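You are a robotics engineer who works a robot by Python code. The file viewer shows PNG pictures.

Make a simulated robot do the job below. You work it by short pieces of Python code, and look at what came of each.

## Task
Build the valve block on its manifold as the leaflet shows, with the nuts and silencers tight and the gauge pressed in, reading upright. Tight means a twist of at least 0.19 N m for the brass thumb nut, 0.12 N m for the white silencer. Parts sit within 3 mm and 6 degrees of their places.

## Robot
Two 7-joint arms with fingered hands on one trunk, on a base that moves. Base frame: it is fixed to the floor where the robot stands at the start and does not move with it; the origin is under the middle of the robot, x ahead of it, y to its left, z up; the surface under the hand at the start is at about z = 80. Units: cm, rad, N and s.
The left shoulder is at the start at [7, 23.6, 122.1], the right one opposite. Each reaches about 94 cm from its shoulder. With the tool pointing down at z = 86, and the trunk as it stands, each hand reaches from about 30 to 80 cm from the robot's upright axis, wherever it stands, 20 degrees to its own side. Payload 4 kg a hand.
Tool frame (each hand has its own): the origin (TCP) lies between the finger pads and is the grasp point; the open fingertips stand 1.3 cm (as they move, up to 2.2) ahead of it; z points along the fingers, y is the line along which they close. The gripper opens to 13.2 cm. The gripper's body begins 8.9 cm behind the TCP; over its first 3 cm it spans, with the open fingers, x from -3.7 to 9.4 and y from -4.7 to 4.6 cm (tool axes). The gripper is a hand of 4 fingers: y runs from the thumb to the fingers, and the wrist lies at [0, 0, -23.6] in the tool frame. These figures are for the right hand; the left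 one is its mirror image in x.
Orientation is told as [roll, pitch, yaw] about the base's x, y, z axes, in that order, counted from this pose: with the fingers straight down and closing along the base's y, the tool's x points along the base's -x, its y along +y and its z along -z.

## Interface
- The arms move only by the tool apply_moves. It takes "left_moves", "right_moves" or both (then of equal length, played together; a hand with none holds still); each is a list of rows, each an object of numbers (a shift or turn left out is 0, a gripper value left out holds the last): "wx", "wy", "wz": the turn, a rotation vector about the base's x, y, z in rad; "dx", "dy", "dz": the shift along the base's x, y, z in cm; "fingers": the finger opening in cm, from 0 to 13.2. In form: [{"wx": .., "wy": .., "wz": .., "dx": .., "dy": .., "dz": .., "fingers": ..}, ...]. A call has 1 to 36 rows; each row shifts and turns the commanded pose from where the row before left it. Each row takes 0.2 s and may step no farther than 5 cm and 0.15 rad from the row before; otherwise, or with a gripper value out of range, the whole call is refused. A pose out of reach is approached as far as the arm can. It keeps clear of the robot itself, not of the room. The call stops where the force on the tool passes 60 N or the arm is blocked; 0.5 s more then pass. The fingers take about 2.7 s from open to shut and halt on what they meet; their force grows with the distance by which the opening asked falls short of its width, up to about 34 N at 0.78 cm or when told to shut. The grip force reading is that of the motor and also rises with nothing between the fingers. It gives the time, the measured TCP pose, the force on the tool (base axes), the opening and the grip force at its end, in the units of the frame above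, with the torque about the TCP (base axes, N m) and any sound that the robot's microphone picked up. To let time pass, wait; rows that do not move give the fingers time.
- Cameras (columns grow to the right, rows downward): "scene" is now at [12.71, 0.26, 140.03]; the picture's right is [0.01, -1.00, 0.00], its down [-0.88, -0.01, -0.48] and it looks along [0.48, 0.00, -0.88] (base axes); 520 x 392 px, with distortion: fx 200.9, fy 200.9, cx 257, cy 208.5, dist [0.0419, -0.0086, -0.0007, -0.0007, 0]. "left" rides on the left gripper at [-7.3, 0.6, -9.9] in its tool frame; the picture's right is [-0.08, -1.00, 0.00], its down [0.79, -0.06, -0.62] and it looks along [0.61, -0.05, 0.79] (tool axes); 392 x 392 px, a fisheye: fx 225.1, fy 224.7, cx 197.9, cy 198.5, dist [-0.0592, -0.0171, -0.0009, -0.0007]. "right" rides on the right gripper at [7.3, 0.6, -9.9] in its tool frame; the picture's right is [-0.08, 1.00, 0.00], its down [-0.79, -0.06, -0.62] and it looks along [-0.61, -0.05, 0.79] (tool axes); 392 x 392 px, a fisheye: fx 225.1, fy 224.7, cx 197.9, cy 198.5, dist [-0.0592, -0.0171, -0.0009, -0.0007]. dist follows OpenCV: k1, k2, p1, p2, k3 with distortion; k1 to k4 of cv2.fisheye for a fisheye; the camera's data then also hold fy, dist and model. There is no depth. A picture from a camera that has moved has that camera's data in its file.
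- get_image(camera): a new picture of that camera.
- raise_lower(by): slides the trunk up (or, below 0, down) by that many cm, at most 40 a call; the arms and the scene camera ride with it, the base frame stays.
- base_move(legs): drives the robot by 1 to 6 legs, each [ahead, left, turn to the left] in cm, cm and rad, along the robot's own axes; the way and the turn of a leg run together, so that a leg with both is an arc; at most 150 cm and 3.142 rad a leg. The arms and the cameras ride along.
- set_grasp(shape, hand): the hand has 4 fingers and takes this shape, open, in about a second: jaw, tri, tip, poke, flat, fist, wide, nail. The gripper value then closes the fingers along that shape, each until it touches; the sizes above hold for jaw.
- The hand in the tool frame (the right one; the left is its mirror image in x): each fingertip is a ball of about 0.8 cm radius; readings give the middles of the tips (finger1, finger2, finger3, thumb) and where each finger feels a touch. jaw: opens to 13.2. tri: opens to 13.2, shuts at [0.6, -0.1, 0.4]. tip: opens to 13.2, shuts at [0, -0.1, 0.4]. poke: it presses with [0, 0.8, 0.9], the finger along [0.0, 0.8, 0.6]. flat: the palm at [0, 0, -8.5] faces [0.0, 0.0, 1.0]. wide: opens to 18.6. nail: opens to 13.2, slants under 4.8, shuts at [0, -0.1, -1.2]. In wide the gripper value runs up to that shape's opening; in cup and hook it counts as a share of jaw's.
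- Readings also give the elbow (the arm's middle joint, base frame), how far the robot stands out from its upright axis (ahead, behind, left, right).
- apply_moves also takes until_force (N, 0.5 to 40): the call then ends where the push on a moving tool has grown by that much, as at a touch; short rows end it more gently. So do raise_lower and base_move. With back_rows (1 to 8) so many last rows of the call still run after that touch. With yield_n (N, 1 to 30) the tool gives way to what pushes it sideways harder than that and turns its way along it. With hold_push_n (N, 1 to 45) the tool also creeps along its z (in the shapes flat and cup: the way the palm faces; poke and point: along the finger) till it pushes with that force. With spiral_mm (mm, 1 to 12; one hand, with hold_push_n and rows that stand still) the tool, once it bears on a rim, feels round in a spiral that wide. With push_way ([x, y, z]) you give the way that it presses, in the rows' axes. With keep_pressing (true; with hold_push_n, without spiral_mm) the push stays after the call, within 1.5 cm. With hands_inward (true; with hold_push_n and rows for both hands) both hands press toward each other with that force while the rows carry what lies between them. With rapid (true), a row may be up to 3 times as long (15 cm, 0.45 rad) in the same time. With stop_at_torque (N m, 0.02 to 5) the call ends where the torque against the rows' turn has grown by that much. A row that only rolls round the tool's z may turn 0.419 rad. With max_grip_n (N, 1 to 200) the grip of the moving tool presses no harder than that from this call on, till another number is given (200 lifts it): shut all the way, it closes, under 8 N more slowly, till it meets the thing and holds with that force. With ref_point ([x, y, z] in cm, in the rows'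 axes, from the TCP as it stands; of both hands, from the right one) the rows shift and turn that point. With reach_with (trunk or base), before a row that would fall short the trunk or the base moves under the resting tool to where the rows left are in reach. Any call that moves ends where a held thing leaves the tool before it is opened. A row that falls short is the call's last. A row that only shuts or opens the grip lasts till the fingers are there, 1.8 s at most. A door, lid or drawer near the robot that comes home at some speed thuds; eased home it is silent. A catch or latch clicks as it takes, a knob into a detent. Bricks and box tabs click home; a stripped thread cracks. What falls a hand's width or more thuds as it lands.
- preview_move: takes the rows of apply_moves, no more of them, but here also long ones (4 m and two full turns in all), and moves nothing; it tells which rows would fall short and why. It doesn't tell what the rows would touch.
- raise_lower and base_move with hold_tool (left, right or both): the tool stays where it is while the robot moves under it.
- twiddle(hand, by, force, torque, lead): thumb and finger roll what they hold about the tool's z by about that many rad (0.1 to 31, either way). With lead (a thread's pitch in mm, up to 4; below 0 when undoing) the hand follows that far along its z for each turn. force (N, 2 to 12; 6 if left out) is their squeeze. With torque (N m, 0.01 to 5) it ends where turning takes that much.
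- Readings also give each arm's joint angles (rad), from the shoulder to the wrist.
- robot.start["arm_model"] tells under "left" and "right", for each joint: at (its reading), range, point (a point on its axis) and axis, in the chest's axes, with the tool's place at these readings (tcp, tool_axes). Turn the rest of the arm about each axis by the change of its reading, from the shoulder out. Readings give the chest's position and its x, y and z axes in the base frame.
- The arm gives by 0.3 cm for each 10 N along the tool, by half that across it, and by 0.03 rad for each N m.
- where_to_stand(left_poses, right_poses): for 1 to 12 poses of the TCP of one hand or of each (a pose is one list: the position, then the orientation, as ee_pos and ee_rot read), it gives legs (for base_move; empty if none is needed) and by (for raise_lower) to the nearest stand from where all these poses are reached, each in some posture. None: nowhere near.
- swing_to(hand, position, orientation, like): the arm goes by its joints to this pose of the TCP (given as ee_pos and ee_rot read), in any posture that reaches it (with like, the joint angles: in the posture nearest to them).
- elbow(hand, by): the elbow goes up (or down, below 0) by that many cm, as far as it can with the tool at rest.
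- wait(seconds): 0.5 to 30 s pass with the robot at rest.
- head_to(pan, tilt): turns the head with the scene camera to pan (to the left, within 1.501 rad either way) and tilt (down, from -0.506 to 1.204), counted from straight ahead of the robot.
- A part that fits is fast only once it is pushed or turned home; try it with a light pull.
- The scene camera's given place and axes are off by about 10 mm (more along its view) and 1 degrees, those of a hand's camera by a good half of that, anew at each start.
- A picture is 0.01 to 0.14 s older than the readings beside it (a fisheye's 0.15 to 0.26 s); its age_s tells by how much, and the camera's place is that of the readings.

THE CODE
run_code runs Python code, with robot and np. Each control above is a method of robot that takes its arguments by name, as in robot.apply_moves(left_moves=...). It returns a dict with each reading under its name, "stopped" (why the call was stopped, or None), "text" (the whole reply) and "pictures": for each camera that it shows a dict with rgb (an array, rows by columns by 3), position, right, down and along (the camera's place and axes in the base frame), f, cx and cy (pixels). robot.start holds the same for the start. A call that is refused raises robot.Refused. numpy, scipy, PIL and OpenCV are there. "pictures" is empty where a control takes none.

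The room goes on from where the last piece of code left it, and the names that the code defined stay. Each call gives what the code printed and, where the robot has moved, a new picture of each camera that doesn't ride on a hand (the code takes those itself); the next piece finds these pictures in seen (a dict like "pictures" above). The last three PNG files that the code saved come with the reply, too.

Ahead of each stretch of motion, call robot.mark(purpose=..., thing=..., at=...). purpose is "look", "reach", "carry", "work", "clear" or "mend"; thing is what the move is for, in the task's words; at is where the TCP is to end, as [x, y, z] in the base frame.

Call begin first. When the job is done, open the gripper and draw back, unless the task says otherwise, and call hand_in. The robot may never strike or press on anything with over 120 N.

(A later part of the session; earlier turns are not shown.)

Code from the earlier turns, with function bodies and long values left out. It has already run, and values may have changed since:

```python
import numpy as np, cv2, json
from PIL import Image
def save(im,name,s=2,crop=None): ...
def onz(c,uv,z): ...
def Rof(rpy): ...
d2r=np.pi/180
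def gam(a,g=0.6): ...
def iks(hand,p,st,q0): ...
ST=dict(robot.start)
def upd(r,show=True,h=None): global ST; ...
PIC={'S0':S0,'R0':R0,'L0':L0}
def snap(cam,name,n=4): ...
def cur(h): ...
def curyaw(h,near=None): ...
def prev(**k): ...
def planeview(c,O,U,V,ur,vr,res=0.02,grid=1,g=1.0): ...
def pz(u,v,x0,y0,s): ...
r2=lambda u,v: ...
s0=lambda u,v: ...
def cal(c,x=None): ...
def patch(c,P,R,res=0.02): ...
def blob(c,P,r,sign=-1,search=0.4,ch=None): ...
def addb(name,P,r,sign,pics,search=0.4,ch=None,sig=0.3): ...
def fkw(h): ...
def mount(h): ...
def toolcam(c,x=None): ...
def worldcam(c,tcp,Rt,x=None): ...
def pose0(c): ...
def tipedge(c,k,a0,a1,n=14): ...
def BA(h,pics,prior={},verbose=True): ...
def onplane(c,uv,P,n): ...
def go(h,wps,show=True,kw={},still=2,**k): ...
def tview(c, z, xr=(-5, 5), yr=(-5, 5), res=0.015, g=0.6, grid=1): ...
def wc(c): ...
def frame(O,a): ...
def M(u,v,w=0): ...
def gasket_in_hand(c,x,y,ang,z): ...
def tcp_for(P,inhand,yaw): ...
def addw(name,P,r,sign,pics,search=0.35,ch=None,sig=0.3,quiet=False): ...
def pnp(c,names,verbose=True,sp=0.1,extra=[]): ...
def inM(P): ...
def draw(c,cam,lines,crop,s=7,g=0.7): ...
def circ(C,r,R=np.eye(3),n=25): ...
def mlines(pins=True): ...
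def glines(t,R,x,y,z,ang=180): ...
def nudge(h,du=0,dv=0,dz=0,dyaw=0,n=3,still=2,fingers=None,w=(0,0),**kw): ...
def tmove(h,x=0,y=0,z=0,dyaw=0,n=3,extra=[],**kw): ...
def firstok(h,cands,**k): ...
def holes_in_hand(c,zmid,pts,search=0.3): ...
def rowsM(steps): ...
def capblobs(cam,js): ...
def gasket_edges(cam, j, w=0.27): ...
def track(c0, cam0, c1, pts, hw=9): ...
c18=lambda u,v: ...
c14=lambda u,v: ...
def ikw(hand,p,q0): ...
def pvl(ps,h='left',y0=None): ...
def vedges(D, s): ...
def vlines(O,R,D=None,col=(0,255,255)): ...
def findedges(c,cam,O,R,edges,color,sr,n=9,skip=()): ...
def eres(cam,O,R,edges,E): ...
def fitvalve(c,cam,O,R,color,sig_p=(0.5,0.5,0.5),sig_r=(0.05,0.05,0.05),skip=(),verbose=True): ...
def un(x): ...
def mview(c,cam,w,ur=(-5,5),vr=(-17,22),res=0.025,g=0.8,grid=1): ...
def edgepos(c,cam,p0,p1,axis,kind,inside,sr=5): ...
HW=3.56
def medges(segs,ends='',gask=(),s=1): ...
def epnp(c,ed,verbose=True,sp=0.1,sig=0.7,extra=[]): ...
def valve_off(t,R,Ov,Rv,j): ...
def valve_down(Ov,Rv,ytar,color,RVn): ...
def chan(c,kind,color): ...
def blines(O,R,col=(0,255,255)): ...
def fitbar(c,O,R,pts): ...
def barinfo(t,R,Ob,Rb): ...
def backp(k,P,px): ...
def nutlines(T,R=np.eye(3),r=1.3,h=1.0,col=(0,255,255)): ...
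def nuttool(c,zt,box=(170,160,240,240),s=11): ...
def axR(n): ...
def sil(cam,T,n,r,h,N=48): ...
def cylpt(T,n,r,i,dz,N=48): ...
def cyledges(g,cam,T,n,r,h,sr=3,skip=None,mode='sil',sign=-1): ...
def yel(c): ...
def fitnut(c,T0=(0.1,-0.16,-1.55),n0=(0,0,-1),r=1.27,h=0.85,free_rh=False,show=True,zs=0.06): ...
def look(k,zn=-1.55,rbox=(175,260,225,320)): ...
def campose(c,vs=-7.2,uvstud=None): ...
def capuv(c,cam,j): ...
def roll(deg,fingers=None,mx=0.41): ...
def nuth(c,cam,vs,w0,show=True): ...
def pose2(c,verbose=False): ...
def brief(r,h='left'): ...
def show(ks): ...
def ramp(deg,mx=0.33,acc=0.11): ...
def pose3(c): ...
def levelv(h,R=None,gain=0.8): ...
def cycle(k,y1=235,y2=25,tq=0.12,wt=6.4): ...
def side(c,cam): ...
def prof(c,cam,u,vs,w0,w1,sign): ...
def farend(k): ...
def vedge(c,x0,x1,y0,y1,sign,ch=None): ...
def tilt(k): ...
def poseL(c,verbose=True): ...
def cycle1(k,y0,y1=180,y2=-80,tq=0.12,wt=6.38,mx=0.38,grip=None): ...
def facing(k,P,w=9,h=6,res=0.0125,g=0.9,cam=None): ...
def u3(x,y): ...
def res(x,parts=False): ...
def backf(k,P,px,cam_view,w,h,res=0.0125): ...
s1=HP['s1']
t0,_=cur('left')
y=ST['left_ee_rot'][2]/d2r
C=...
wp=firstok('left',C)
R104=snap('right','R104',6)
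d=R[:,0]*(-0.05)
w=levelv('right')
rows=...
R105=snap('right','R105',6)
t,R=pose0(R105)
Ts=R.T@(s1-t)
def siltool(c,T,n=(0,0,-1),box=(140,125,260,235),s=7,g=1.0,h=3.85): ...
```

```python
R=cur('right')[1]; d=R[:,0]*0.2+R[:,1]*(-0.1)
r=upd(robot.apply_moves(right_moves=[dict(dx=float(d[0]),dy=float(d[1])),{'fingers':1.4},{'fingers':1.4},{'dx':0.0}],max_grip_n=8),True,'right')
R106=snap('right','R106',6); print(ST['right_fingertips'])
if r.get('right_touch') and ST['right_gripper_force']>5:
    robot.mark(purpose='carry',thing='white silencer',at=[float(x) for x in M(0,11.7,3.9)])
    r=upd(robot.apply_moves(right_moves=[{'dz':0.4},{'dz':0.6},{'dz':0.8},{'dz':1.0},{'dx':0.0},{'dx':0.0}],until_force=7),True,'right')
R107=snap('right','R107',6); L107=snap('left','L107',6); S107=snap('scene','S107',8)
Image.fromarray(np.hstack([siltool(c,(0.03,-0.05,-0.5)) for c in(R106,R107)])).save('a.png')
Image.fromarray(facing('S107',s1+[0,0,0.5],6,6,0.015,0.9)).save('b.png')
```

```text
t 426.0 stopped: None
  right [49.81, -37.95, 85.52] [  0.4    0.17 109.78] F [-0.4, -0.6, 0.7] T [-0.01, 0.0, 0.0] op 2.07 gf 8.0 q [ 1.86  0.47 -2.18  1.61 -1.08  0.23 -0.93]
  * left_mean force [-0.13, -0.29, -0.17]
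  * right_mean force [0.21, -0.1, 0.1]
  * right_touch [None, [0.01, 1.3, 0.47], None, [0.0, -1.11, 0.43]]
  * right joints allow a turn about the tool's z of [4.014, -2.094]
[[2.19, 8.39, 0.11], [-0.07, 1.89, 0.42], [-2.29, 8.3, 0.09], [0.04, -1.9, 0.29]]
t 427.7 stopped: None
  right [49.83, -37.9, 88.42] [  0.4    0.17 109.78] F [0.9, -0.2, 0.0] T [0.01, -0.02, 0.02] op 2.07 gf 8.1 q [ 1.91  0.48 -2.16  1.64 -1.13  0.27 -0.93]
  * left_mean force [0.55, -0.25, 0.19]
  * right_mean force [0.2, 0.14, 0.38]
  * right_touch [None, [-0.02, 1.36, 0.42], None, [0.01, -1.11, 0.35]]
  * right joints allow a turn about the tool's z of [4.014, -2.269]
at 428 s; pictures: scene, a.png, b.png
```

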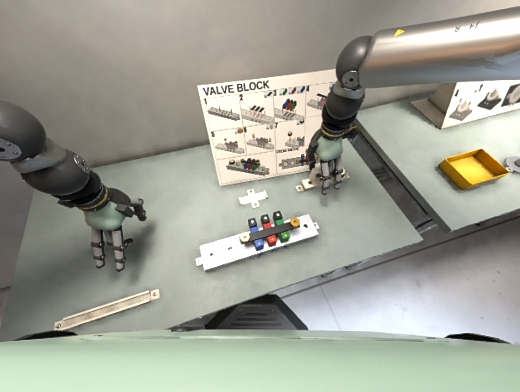

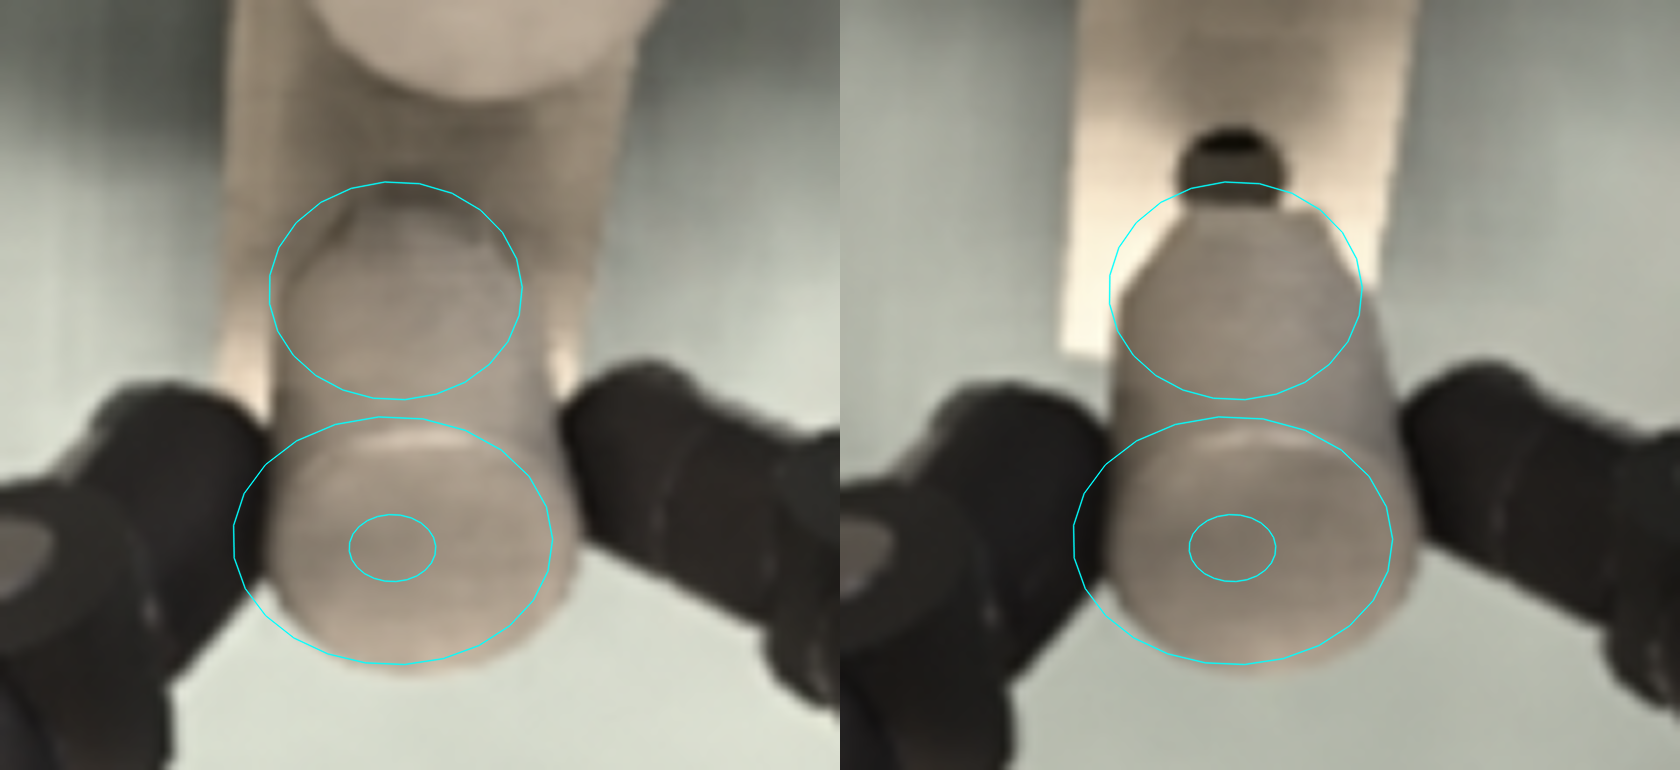

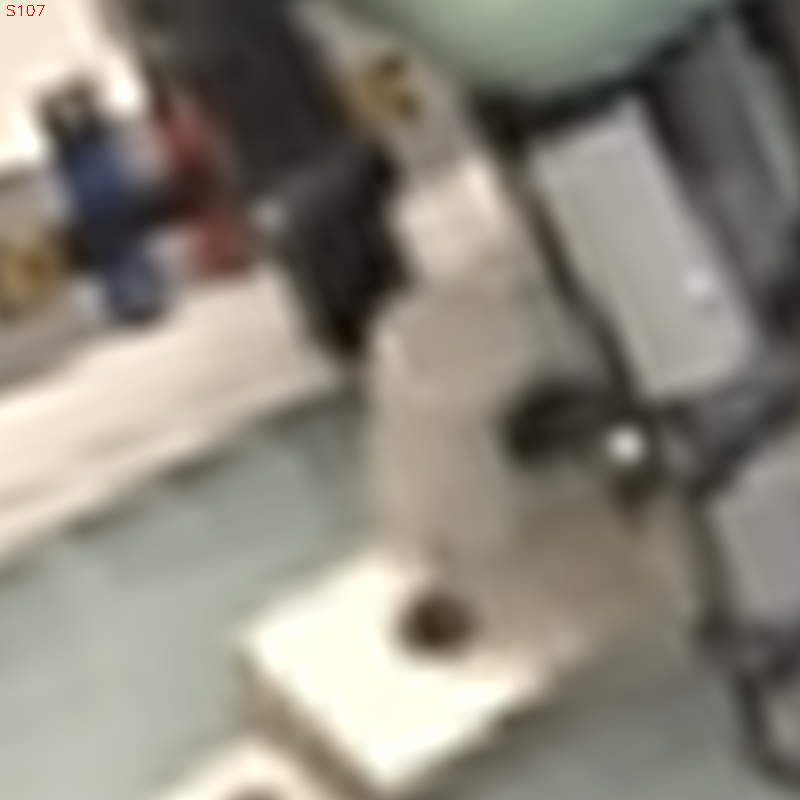

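```python
t,R=pose0(R107); hh=onz(wc(R107),np.array([pz(392,178,140,125,7)]),81.95)[0]; t6,R6_=pose0(R106); print('holder hole',hh,'in tool at grip',R6_.T@(hh-t6))
SH=np.array([0.0,0.03,3.5]); p=tcp_for(M(0,11.72,2.3),SH,142); print(p)
C=[[(*M(12,-13,8.6),114),(*M(8,4,9.0),130),(*M(2.0,11.4,8.2),140),(*p,142)]]
wp=firstok('right',C,vmax=3.4)
if wp:
    r=go('right',wp,still=3,vmax=3.4)
    R108=snap('right','R108',6); L108=snap('left','L108',10); save(gam(R108['rgb'],0.8),'a.png',3)
    save(gam(L108['rgb'],1.0),'b.png',11,(145,255,245,340))
```

```text
holder hole [ 49.81340295 -37.70132695  81.95      ] in tool at grip [-0.20815008 -0.07236294  3.51143619]
[29.49528819 -8.65698708 88.83      ]
0 ok 15
t 431.4 stopped: None
  right [29.38, -8.74, 88.77] [ -0.23   0.   142.04] F [-0.9, 1.1, -0.5] T [0.01, 0.04, 0.01] op 2.06 gf 8.0 q [ 1.89 -0.09 -1.87  2.04 -1.13  0.13 -0.5 ]
  * left_mean force [-0.22, -0.19, 0.14]
  * right_mean force [0.43, 0.04, -0.69]
  * right_touch [None, [0.0, 1.33, 0.49], None, [0.0, -1.1, 0.33]]
  * right joints allow a turn about the tool's z of [3.491, -2.618]
at 431 s; pictures: scene, a.png, b.png
```

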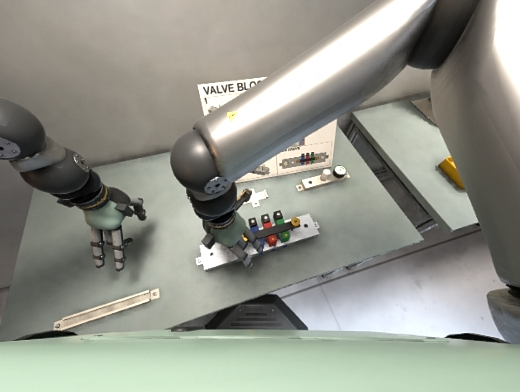

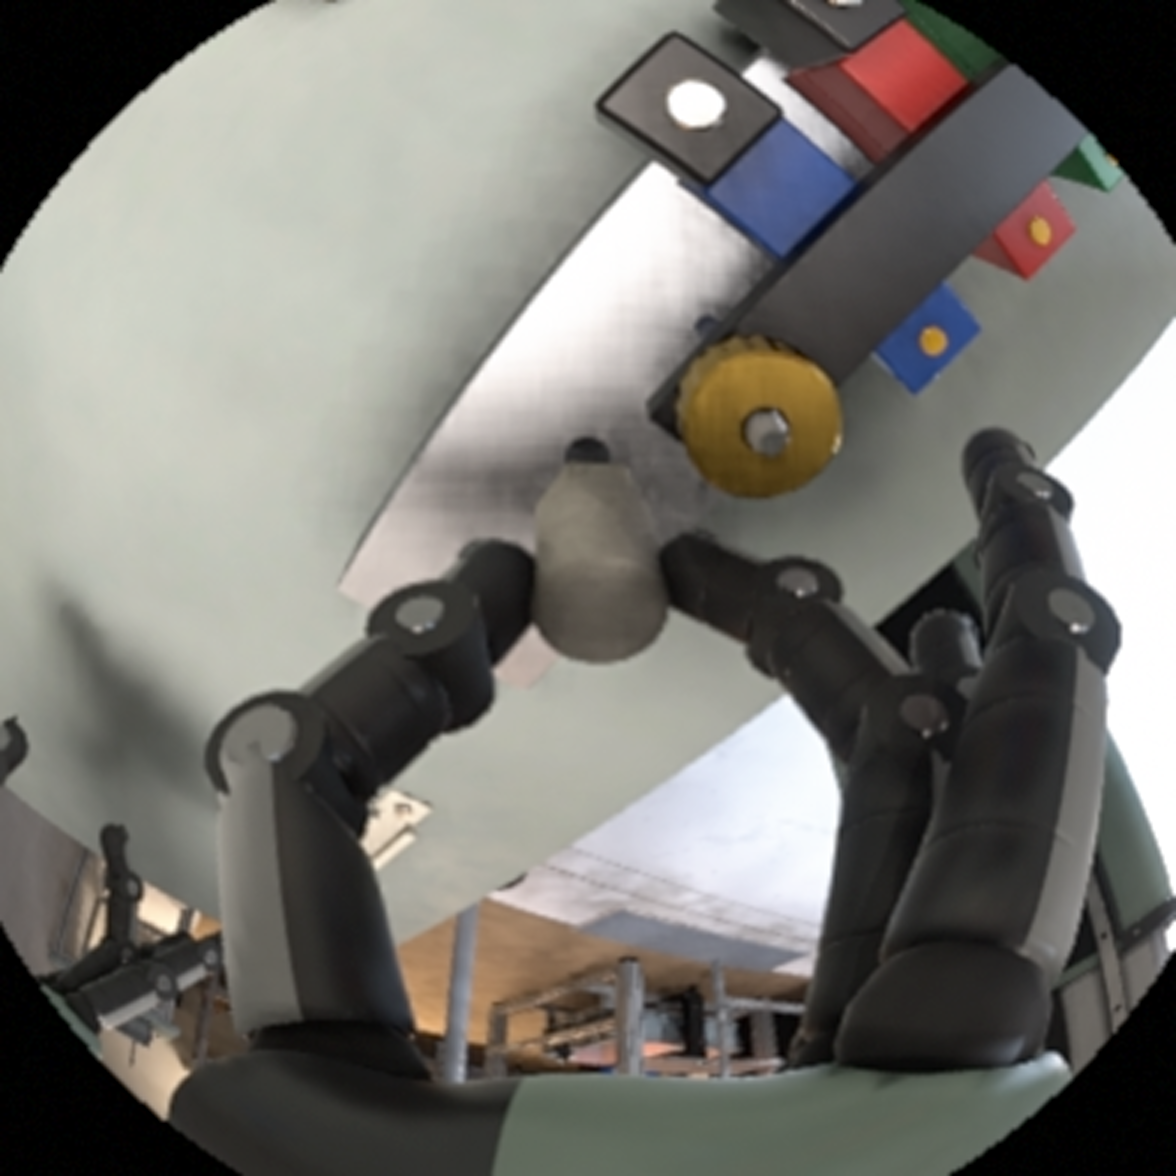

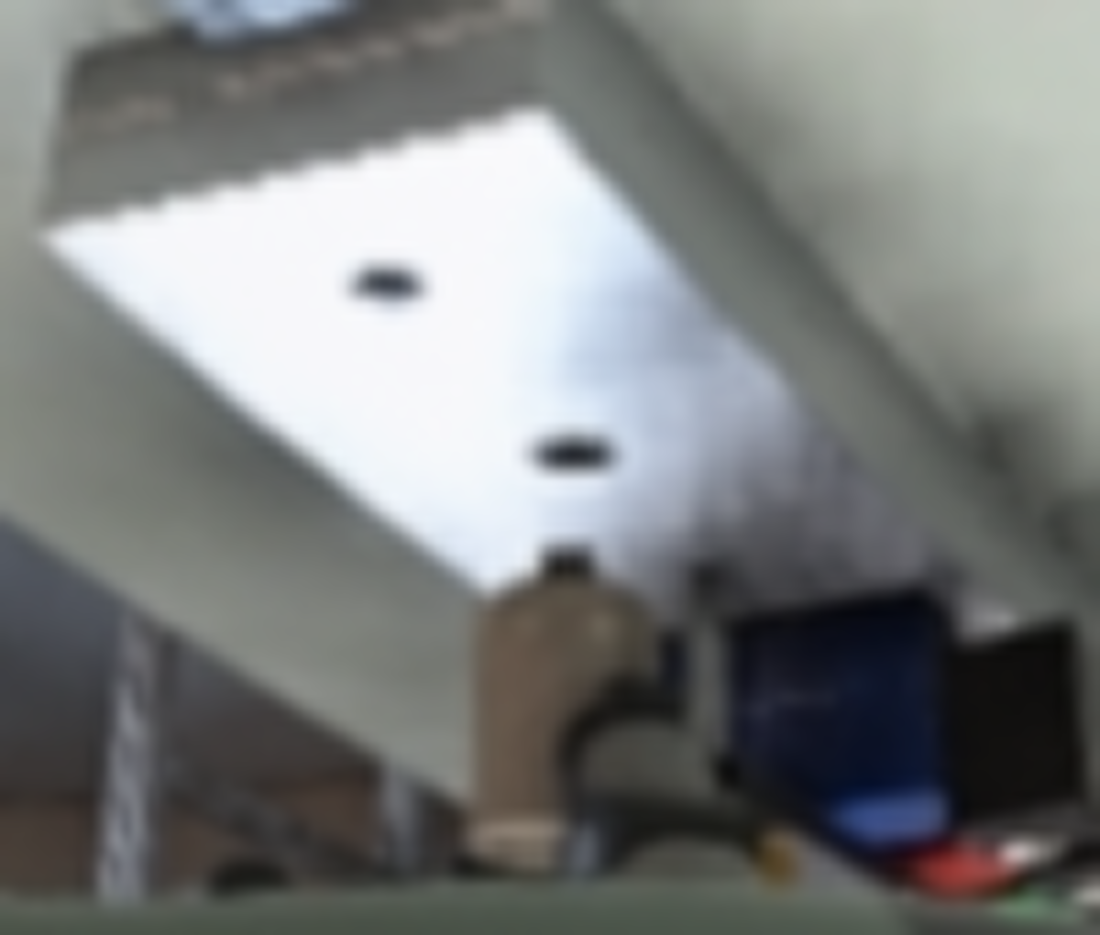

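```python
t,R,cam108=epnp(R108,[((HW,6.3,0),(HW,19,0),'m',(0,12,0))],extra=[(M(0,11.72,0),np.array([587.5/3-1/3,456/3-1/3]),0.7),(M(0,7.12,6.5),u3(770,440),0.8),(M(-2.2,3.85,3.95),u3(933,342),0.8),(M(-2.2,0,3.95),u3(1040,231),0.8),(M(4.12,3.8,4.9),u3(696,103),1.0)])
tL,RL,camL=epnp(L108,medges([(14,19.5)],'L'),extra=[(M(0,11.72,0),np.array(pz(573,454,145,255,11)),0.3),(M(0,17.07,0),np.array(pz(387,284,145,255,11)),0.3)])
print('TCP',inM(t))
a=draw(R108,cam108,[(circ(M(0,11.72,0),0.58),(255,0,0))]+nutlines(t+R@[-0.03,0.17,-0.5],R@axR([0,0.03,-1]),1.22,3.85),(160,135,240,230),10,0.7)
b=draw(R108,cam108,[],(160,135,240,230),10,0.7)
Image.fromarray(np.hstack([a,b])).save('a.png')
st=onplane(camL,np.array([pz(567,549,145,255,11)]),M(0,11.72,0),np.r_[(camL['position']-M(0,11.72,0))[:2],0]); print('stem tip by left cam',inM(st))
Image.fromarray(draw(L108,camL,[(np.linspace(M(0,11.72,0),M(0,11.72,6),9),(255,0,0))]+nutlines(t+R@[-0.03,0.17,-0.5],R@axR([0,0.03,-1]),1.22,3.85),(175,285,220,340),18,1.0)).save('b.png')
```

```text
epnp d [ 0.11 -0.1  -0.1 ] [ 0.02 -0.04 -0.29] [(0, 0.1)]
epnp d [ 0.01 -0.25  0.03] [ 0.   -0.01 -0.03] [(0, 0.0), (1, 0.2), (2, 0.1), (3, 0.2)]
TCP [[-0.07713718 11.6181358   5.6439294 ]]
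stem tip by left cam [[-0.02677038 11.73306833  1.61865017]]
at 431 s; pictures: a.png, b.png
```

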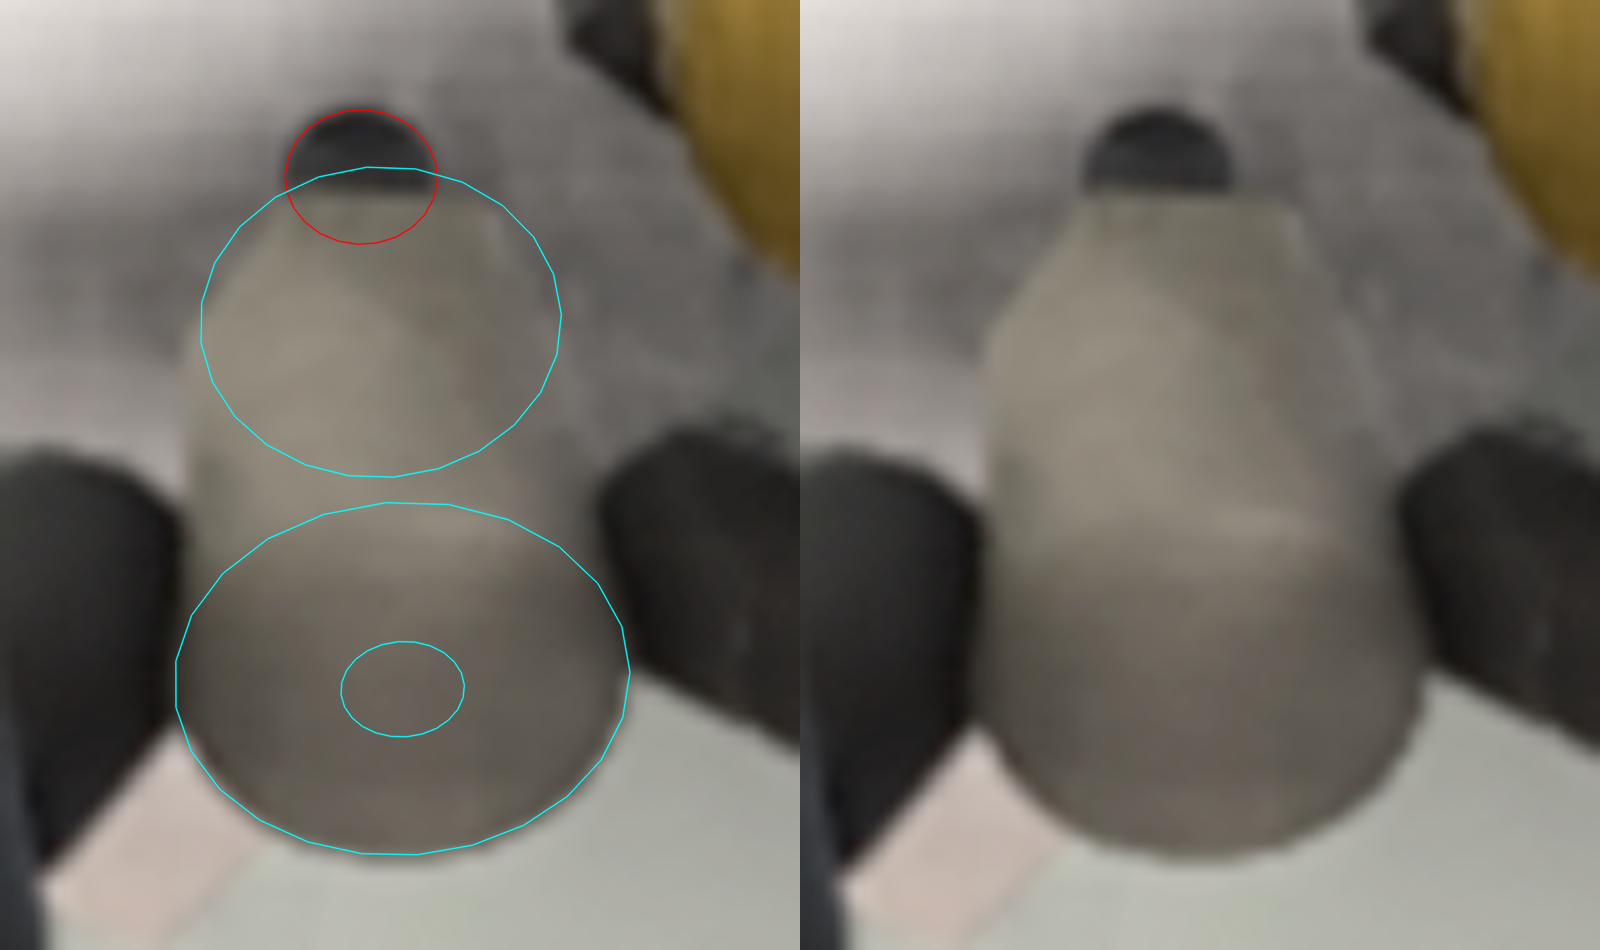

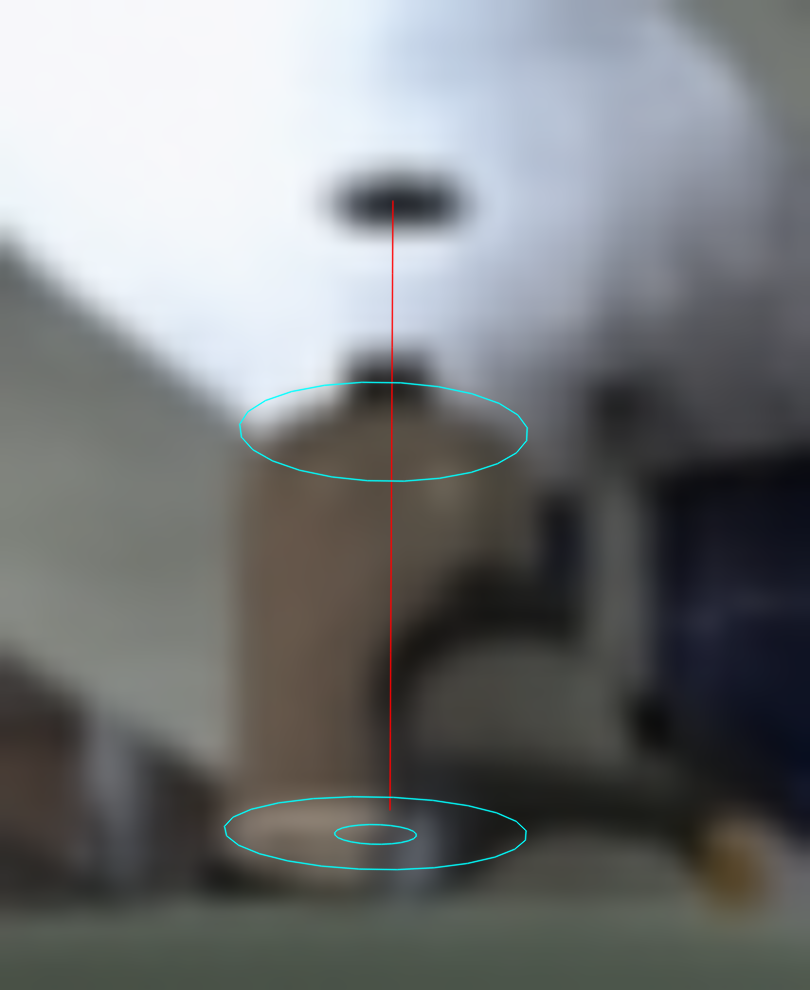

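```python
steps=[(0.12,0.13,-0.5),(0,0,-0.5),(0,0,-0.4),(0,0,-0.3)]+[(0,0,-0.2)]*6
r=upd(robot.apply_moves(right_moves=rowsM(steps),until_force=4.0),True,'right')
def lookR(k):
    c=snap('right','R%d'%k,6); cl=snap('left','L%d'%k,10)
    a=draw(c,toolcam(c),[],(130,110,280,230),7,0.7); b=draw(cl,camL,[(np.linspace(M(0,11.72,0),M(0,11.72,6),9),(255,0,0))][:0],(170,280,225,336),15,1.0)
    Image.fromarray(np.hstack([a,b])).save('a.png'); print('TCP',inM(pose0(c)[0]).round(2)); return c,cl
R109,L109=lookR(109)
```

```text
t 433.2 stopped: stopped in row 6 (right hand): the force on the tool changed by as much as was asked; the commanded pose now lies on the row's line, as far along as the tool got
  right [29.7, -8.57, 87.16] [ -0.23   0.   142.04] F [0.4, 1.5, 0.5] T [-0.02, -0.03, -0.01] op 1.99 gf 8.3 q [ 1.86 -0.11 -1.9   2.01 -1.12  0.1  -0.52]
  * right_touch [None, [-0.06, 1.34, 0.52], None, [0.0, -1.2, 0.38]]
  * right joints allow a turn about the tool's z of [3.491, -2.618]
  * stopped in row 6 (right hand) the force on the tool changed by as much as was asked; the commanded pose now lies on the row's line, as far along as the tool got
TCP [[ 0.14 11.85  4.09]]
at 433 s; pictures: scene, a.png
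```

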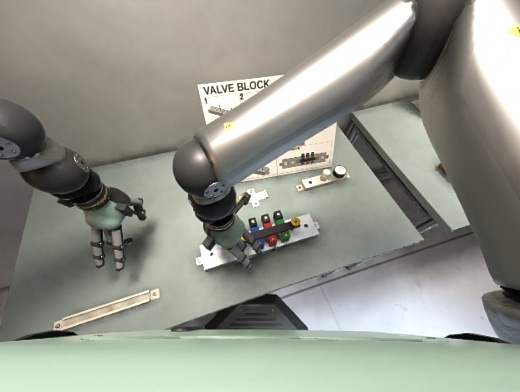

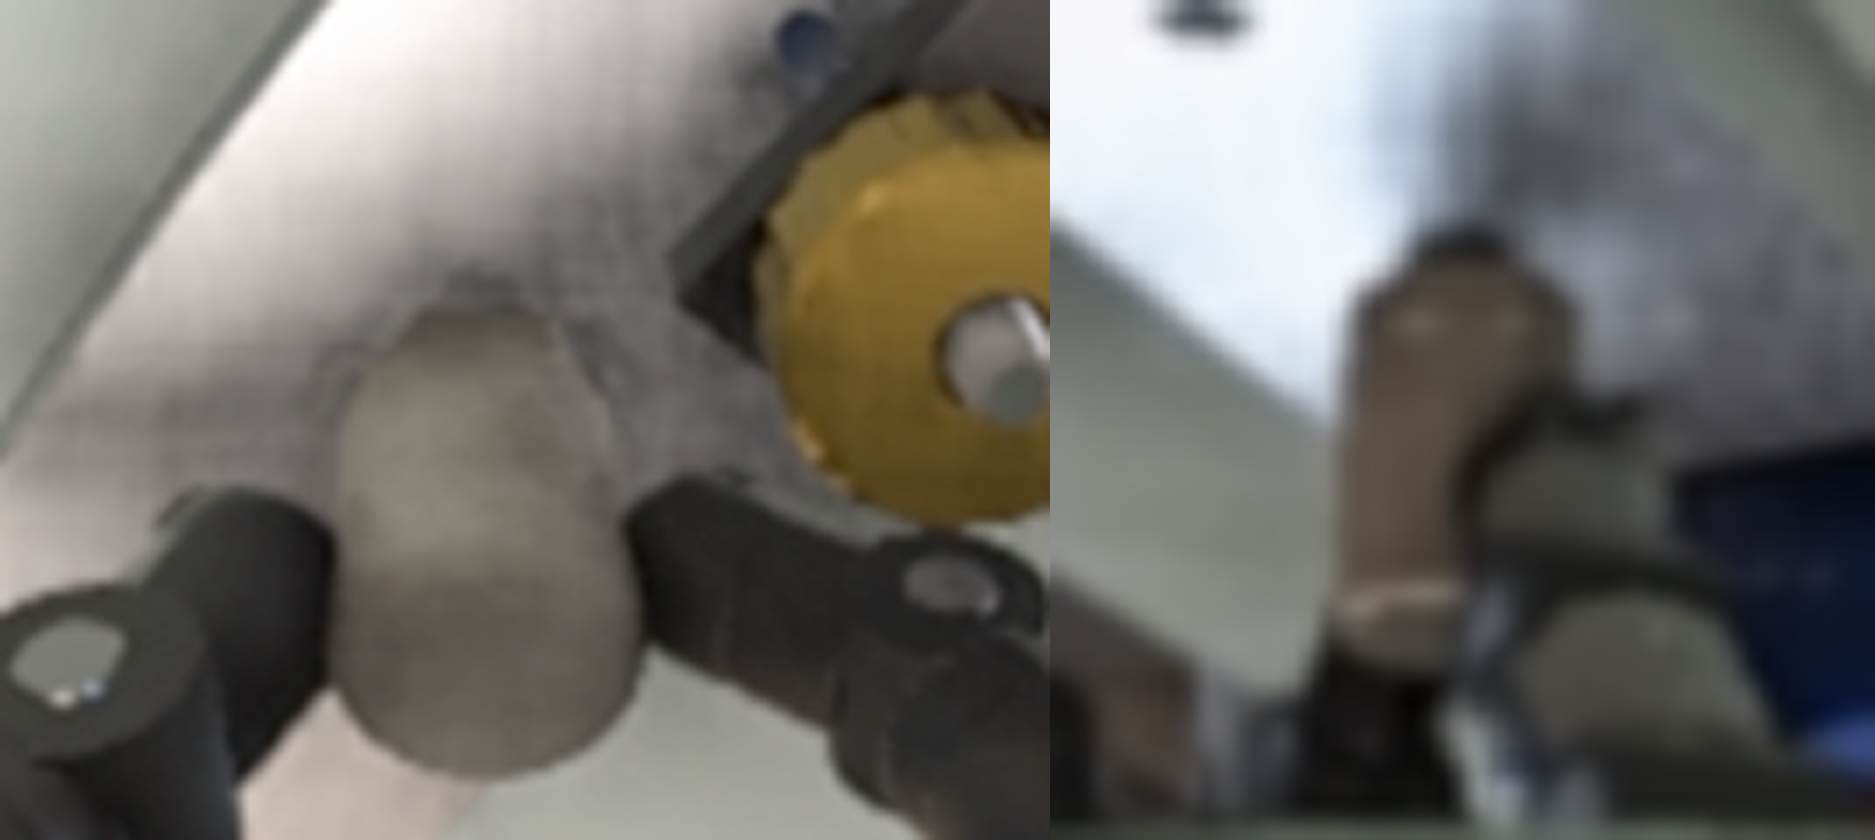

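```python
def poseR1(c,verbose=True):
    cam0=wc(c); ex=[]
    for P,rr in(((-2.2,3.83,3.95),0.28),((-2.2,0,3.95),0.28)):
        try:
            uv,Q,sc=blob(cam0,M(*P),rr,1,0.5,ch=(1,0.5,-1.5))
            if sc>8: ex.append((M(*P),uv,0.7))
        except Exception: pass
    uv,Q,sc=blob(cam0,M(4.12,3.8,4.9),0.45,1,0.5)
    if sc>10: ex.append((M(4.12,3.8,4.9),uv,1.0))
    if verbose: print(len(ex),'features')
    return epnp(c,[((HW,6.5,0),(HW,19,0),'m',(0,12,0))],verbose,extra=ex)
for k in('R108','R109'):
    t,R,cam=poseR1(PIC[k]); print(k,inM(t))
Tsil=np.array([-0.05,0.15,-0.5]); nsil=np.array([0,0.025,-1])
a=draw(R109,cam,[(circ(M(0,11.72,0),0.58),(255,0,0)),(circ(M(0,7.12,6.5),0.25),(255,0,0))]+nutlines(t+R@Tsil,R@axR(nsil),1.22,3.85),(160,135,290,230),8,0.7)
Image.fromarray(a).save('a.png')
print('stem',inM(t+R@(Tsil-nsil*4.5)))
ims=[draw(PIC[k],camL,[(circ(M(0,11.72,0),0.58),(255,0,0)),(np.linspace(M(0,11.72,0),M(0,11.72,6),9),(255,0,0))],(182,288,212,328),24,1.0) for k in('L108','L109')]
Image.fromarray(np.hstack(ims)).save('b.png')
for k in('L103','L108','L109'): print(blob(dict(camL,rgb=PIC[k]['rgb']),M(0,17.07,0),0.4,-1,0.6)[0])
```

```text
3 features
epnp d [ 0.11 -0.07 -0.1 ] [-0.   -0.03 -0.37] [(0, 0.2)]
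R108 [[-0.07127841 11.64576264  5.63781712]]
3 features
epnp d [ 0.05  0.03 -0.13] [-0.   -0.04 -0.41] [(0, 0.1)]
R109 [[ 0.19522905 11.86919124  3.96153086]]
stem [[ 0.14470185 11.89862722 -0.03852998]]
[179.85623413 280.64448983]
[179.77719315 280.311174  ]
[179.72393977 280.67057704]
at 433 s; pictures: a.png, b.png
```

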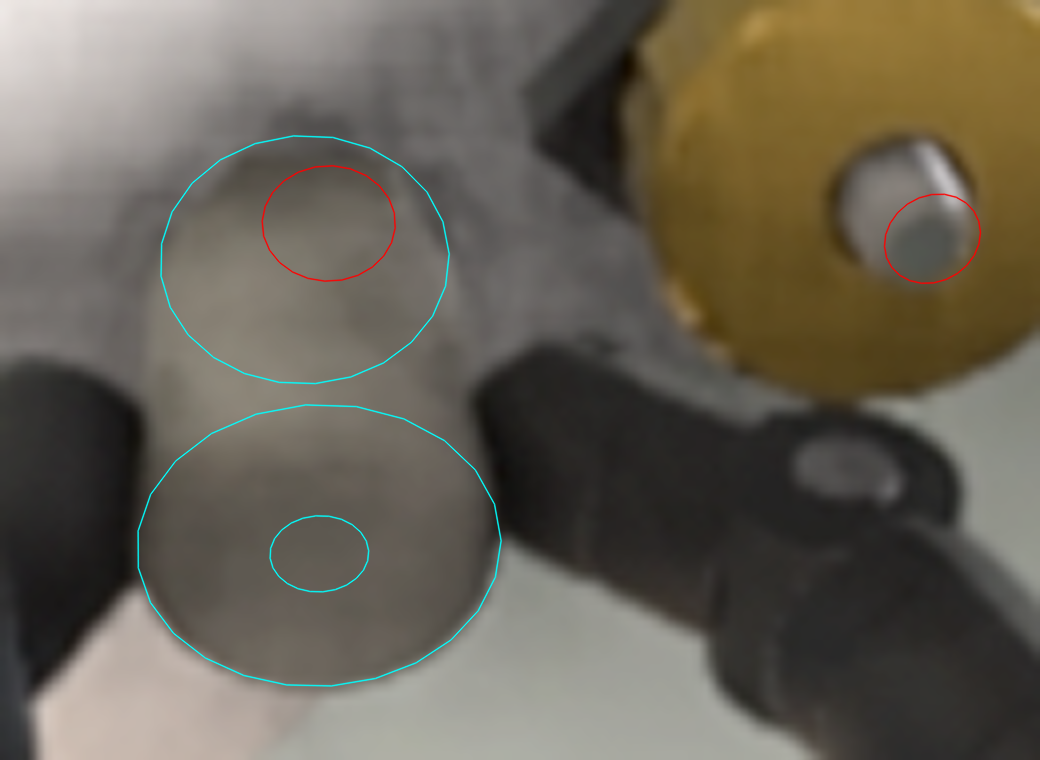

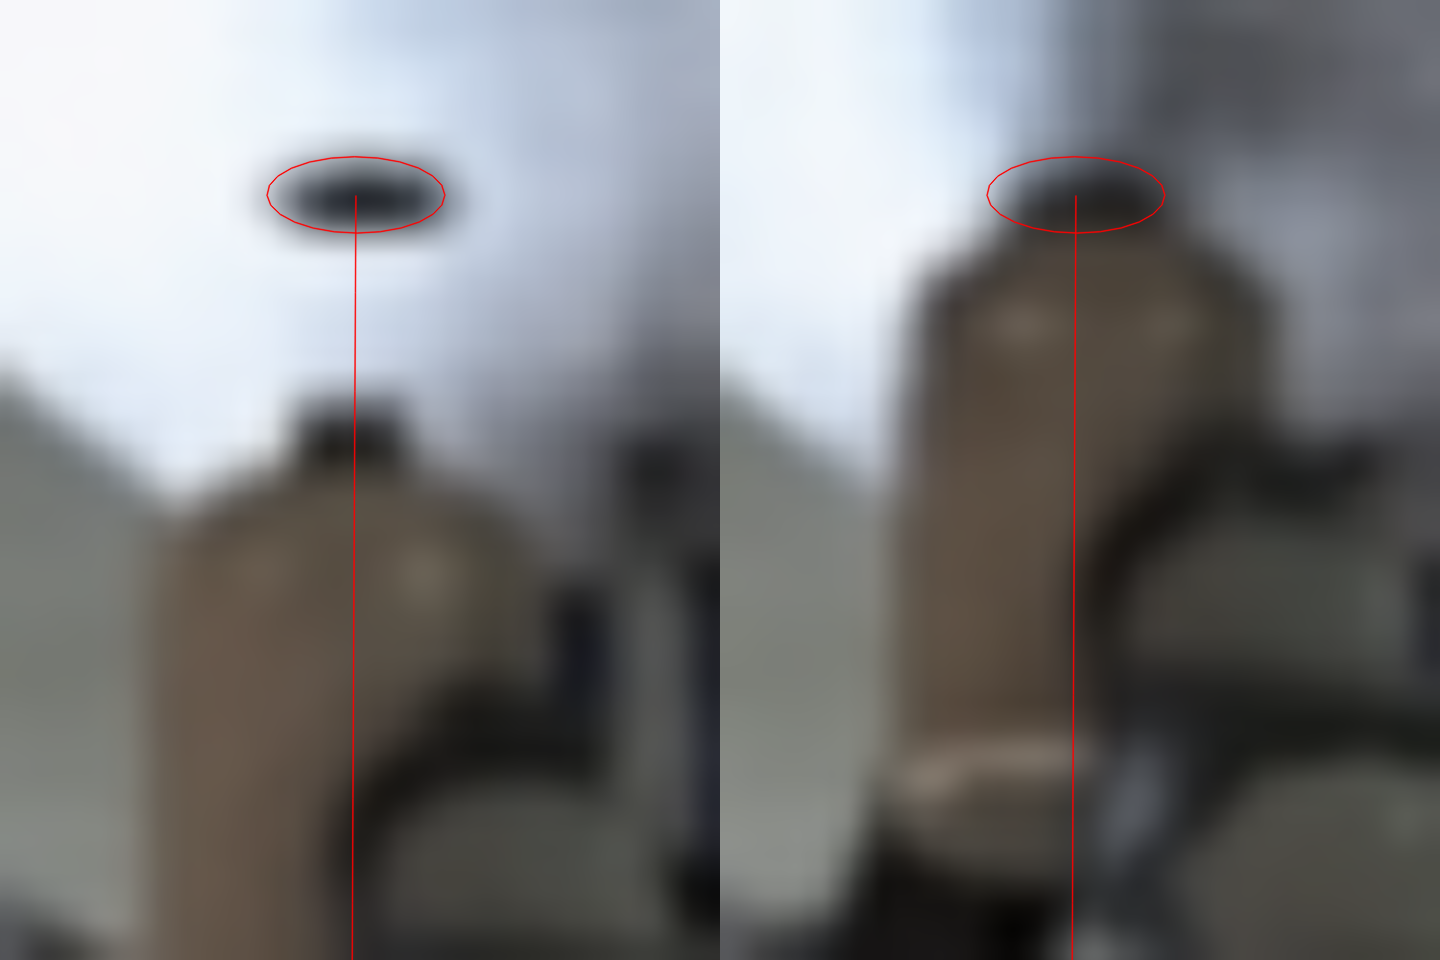

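```python
steps=[(-0.06,-0.08,0.12),(-0.06,-0.08,0),(0,0,-0.15)]+[(0,0,-0.15)]*6
r=upd(robot.apply_moves(right_moves=rowsM(steps),until_force=4.0),True,'right')
R110,L110=lookR(110); t,R,cam=poseR1(R110); print(inM(t),'stem',inM(t+R@(Tsil-nsil*4.5)))
a=draw(R110,cam,[(circ(M(0,11.72,0),0.58),(255,0,0))]+nutlines(t+R@Tsil,R@axR(nsil),1.22,3.85),(160,135,240,230),10,0.7)
b=draw(L110,camL,[(circ(M(0,11.72,0),0.58),(255,0,0)),(np.linspace(M(0,11.72,0),M(0,11.72,6),9),(255,0,0))],(182,288,212,326),25,1.0)
Image.fromarray(np.hstack([a,b])).save('a.png')
```

```text
t 435.2 stopped: stopped in row 8 (right hand): the force on the tool changed by as much as was asked; the commanded pose now lies on the row's line, as far along as the tool got
  right [29.53, -8.77, 86.78] [ -0.23   0.   142.04] F [0.3, 0.4, 0.7] T [0.0, 0.03, 0.0] op 2.02 gf 7.5 q [ 1.86 -0.11 -1.91  2.02 -1.12  0.09 -0.52]
  * right_touch [None, [0.01, 1.18, 0.47], None, [0.05, -1.18, 0.39]]
  * right joints allow a turn about the tool's z of [3.491, -2.618]
  * stopped in row 8 (right hand) the force on the tool changed by as much as was asked; the commanded pose now lies on the row's line, as far along as the tool got
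TCP [[1.000e-02 1.178e+01 3.690e+00]]
3 features
epnp d [ 0.09 -0.03 -0.11] [-0.   -0.04 -0.36] [(0, 0.1)]
[[ 0.09167416 11.73557269  3.57799322]] stem [[ 0.04095693 11.76278232 -0.42208099]]
at 435 s; pictures: scene, a.png
```

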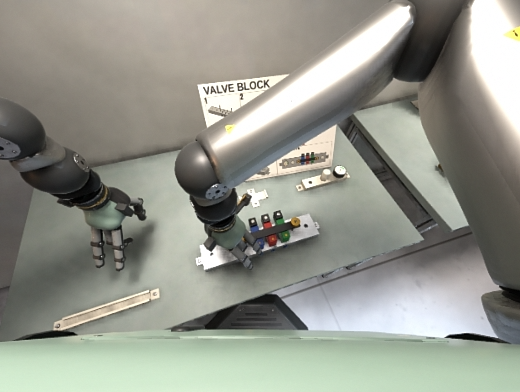

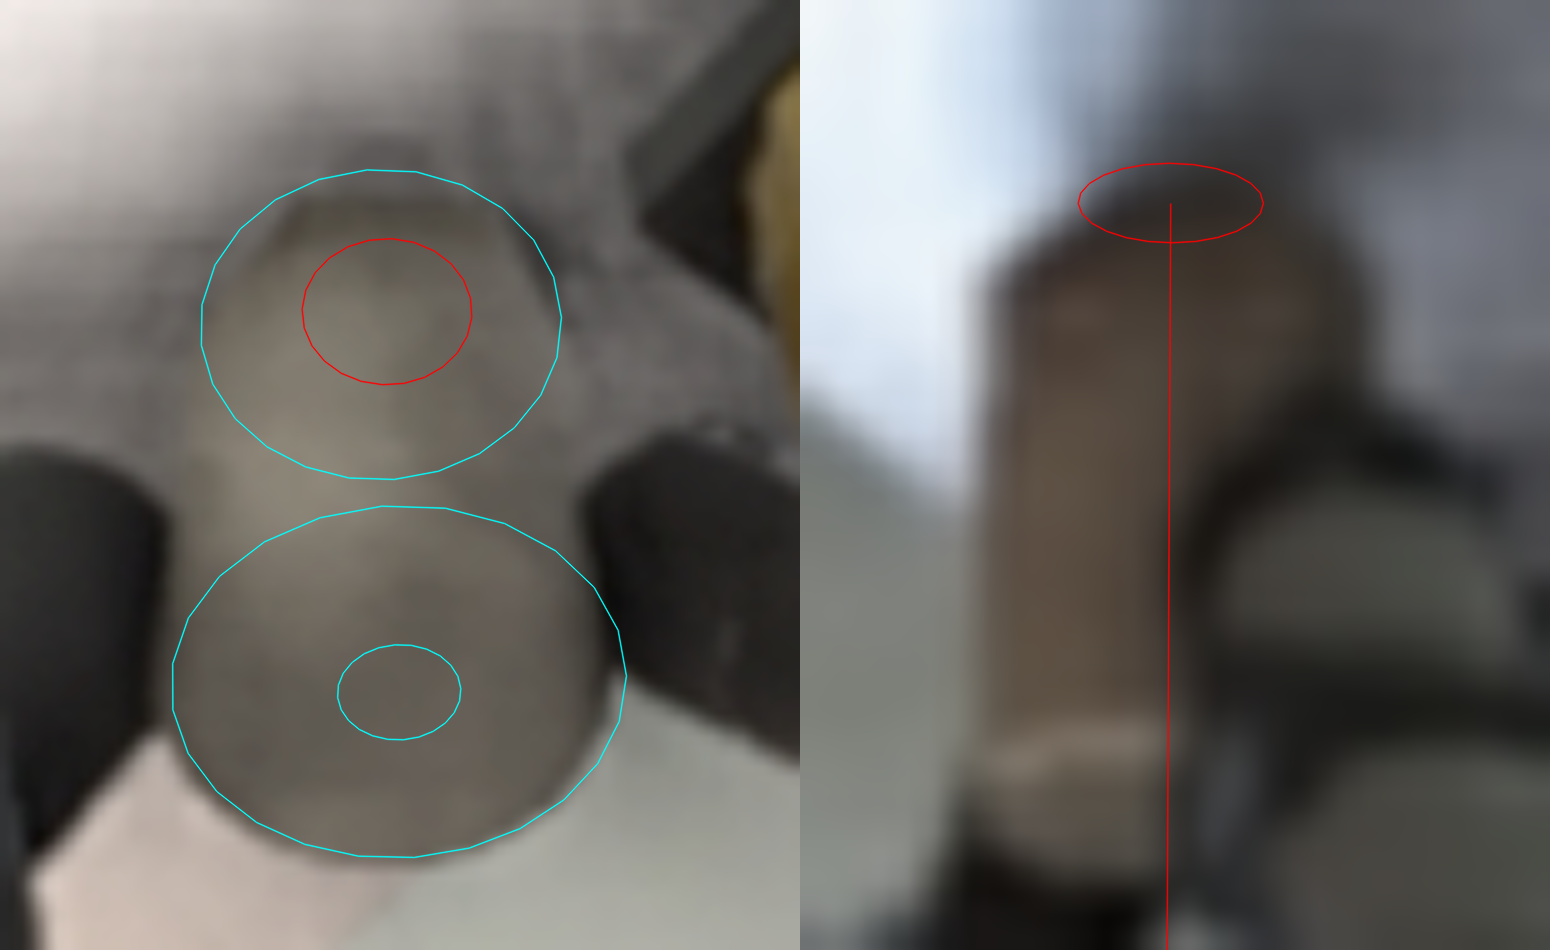

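```python
def hub(c,px,x): return onplane(toolcam(c),u3(*px)[None],[x,0,0],[1,0,0])[0].round(2)
print('grip: finger',hub(R108,(797,582),0.85),hub(R108,(922,715),0.95),'thumb',hub(R108,(420,612),1.0),hub(R108,(258,742),1.1),'idle',hub(R108,(1035,490),3.1),hub(R108,(1068,610),3.2))
print('open4.2: finger',hub(R104,(846,583),0.85),hub(R104,(958,718),0.95),'thumb',hub(R104,(362,620),1.0),hub(R104,(216,750),1.1),'idle',hub(R104,(1093,505),3.1),hub(R104,(1087,622),3.2))
```

```text
grip: finger [ 0.85  3.51 -1.11] [ 0.95  4.6  -4.35] thumb [ 1.   -2.71 -1.51] [ 1.1  -4.67 -4.4 ] idle [ 3.1   7.25 -2.  ] [ 3.2   5.88 -4.97]
open4.2: finger [ 0.85  4.37 -1.22] [ 0.95  5.15 -4.5 ] thumb [ 1.   -3.72 -1.63] [ 1.1 -5.4 -4.6] idle [ 3.1   8.36 -2.44] [ 3.2   6.07 -5.22]
at 435 s; pictures: none, as the robot has not moved
```

```python
def handpts(op):
    f=(op-2.1)/2.1; L=lambda a,b:np.array(a)+(np.array(b)-np.array(a))*f
    ch=[([(0,*L((1.85,0.45),(2.85,0.5))),(0,*L((3.5,-1.1),(4.37,-1.22))),(0,*L((4.6,-4.35),(5.15,-4.5))),(0,3.5,-8.5)],[0.8,0.95,1.05,1.1]),
        ([(0,*L((-1.9,0.33),(-3.1,0.4))),(0,*L((-2.7,-1.5),(-3.72,-1.63))),(0,*L((-4.67,-4.4),(-5.4,-4.6))),(0,-3.5,-8.5)],[0.95,1.1,1.25,1.25])]
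    for x in(2.3,-2.3):
        ch+=[([(x,7.8,0.4),(x,7.25,-2.0),(x,5.9,-5.0)],[0.8,0.95,1.05]),([(x,10.3,-1.2),(x,8.4,-2.44),(x,6.1,-5.2)],[0.8,0.95,1.05])]
    P=[];Rr=[]
    for pts,rs in ch:
        for i in range(len(pts)-1):
            for s in np.linspace(0,1,8): P.append(np.array(pts[i])*(1-s)+np.array(pts[i+1])*s); Rr.append(rs[i]*(1-s)+rs[i+1]*s)
    return np.array(P),np.array(Rr)
def dbox(P,lo,hi): return np.linalg.norm(np.maximum(np.maximum(np.array(lo)-P,P-np.array(hi)),0),axis=1)
def dcyl(P,u,v,r,w0,w1): return np.hypot(np.maximum(np.hypot(P[:,0]-u,P[:,1]-v)-r,0),np.maximum(np.maximum(w0-P[:,2],P[:,2]-w1),0))
def clear(v,w,yaw,op,extra=[]):
    P,Rr=handpts(op); Q=inM(M(0,v,w)+P@Rof([0,0,yaw*d2r]).T)
    d=[dbox(Q,(-1.1,-8.5,3.9),(1.1,8.5,4.75)),dbox(Q,(-2.9,-4.95,0),(2.9,4.95,3.95)),dbox(Q,(2.9,-4.8,0),(5.25,4.8,5.0))]+[dcyl(Q,0,s,1.3,4.7,6.15) for s in(7.12,-7.2)]+[dcyl(Q,0,s,0.3,0,6.55) for s in(7.12,-7.2)]+[dcyl(Q,*e) for e in extra]
    return float((np.min(d,0)-Rr).min())
for v,ys in((11.72,range(20,171,10)),(-11.8,range(30,181,10))):
    for w in(3.4,3.9):
        print(v,w,[(y,round(clear(v,w,y,2.1),1),round(clear(v,w,y,3.1),1)) for y in ys])
```

```text
11.72 3.4 [(20, -1.2, -1.1), (30, -0.7, -0.8), (40, -0.2, -0.4), (50, 0.2, 0.1), (60, 0.7, 0.7), (70, 1.1, 1.2), (80, 1.6, 1.7), (90, 2.0, 2.2), (100, 2.4, 2.6), (110, 2.3, 2.4), (120, 1.8, 1.9), (130, 1.4, 1.4), (140, 0.5, 0.5), (150, -0.6, -0.6), (160, -0.8, -0.8), (170, -0.9, -0.9)]
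11.72 3.9 [(20, -0.9, -1.1), (30, -0.5, -0.7), (40, -0.0, -0.3), (50, 0.3, 0.2), (60, 0.8, 0.7), (70, 1.2, 1.2), (80, 1.6, 1.7), (90, 2.0, 2.2), (100, 2.4, 2.6), (110, 2.2, 2.3), (120, 1.8, 1.9), (130, 1.4, 1.4), (140, 0.7, 0.7), (150, -0.5, -0.5), (160, -0.8, -0.8), (170, -0.9, -0.9)]
-11.8 3.4 [(30, -0.9, -0.9), (40, -0.8, -0.8), (50, -0.6, -0.6), (60, 0.6, 0.6), (70, 1.4, 1.5), (80, 1.9, 2.0), (90, 2.3, 2.5), (100, 2.5, 2.7), (110, 2.1, 2.2), (120, 1.7, 1.8), (130, 1.2, 1.3), (140, 0.7, 0.7), (150, 0.3, 0.2), (160, -0.1, -0.3), (170, -0.7, -0.8), (180, -1.2, -1.1)]
-11.8 3.9 [(30, -0.9, -0.9), (40, -0.8, -0.8), (50, -0.5, -0.5), (60, 0.7, 0.7), (70, 1.4, 1.5), (80, 1.9, 1.9), (90, 2.3, 2.4), (100, 2.5, 2.6), (110, 2.1, 2.2), (120, 1.7, 1.8), (130, 1.3, 1.3), (140, 0.8, 0.8), (150, 0.4, 0.3), (160, -0.0, -0.2), (170, -0.5, -0.7), (180, -0.9, -1.1)]
at 435 s; pictures: none, as the robot has not moved
```

```python
robot.mark(purpose='work',thing='white silencer',at=[float(x) for x in M(0,11.72,3.3)])
r=upd(robot.apply_moves(right_moves=ramp(-87,0.3,0.11)+[{'dx':0.0}]*2,hold_push_n=2.5,stop_at_torque=0.12),True,'right')
R111=snap('right','R111',6); L111=snap('left','L111',10); save(gam(R111['rgb'],0.8),'b.png',3); print(inM(pose0(R111)[0]))
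ims=[draw(PIC[k],camL,[],(178,286,216,328),19,1.0) for k in('L110','L111')]
Image.fromarray(np.hstack(ims)).save('a.png')
```

```text
t 437.2 stopped: None
  right [29.48, -8.83, 86.75] [-0.17  0.17 54.83] F [-4.2, 0.2, 1.2] T [0.05, 0.03, -0.01] op 2.02 gf 8.4 q [ 1.7  -0.08 -1.79  1.98 -1.32  0.03  0.95]
  * left_mean force [-0.46, -0.08, 0.13]
  * right_mean force [-3.38, -0.01, 1.99]
  * right_touch [None, [0.07, 1.35, 0.5], None, [0.01, -1.09, 0.35]]
  * right joints allow a turn about the tool's z of [2.094, -4.014]
[[-0.0968565  11.64963671  3.67769764]]
at 437 s; pictures: scene, b.png, a.png
```

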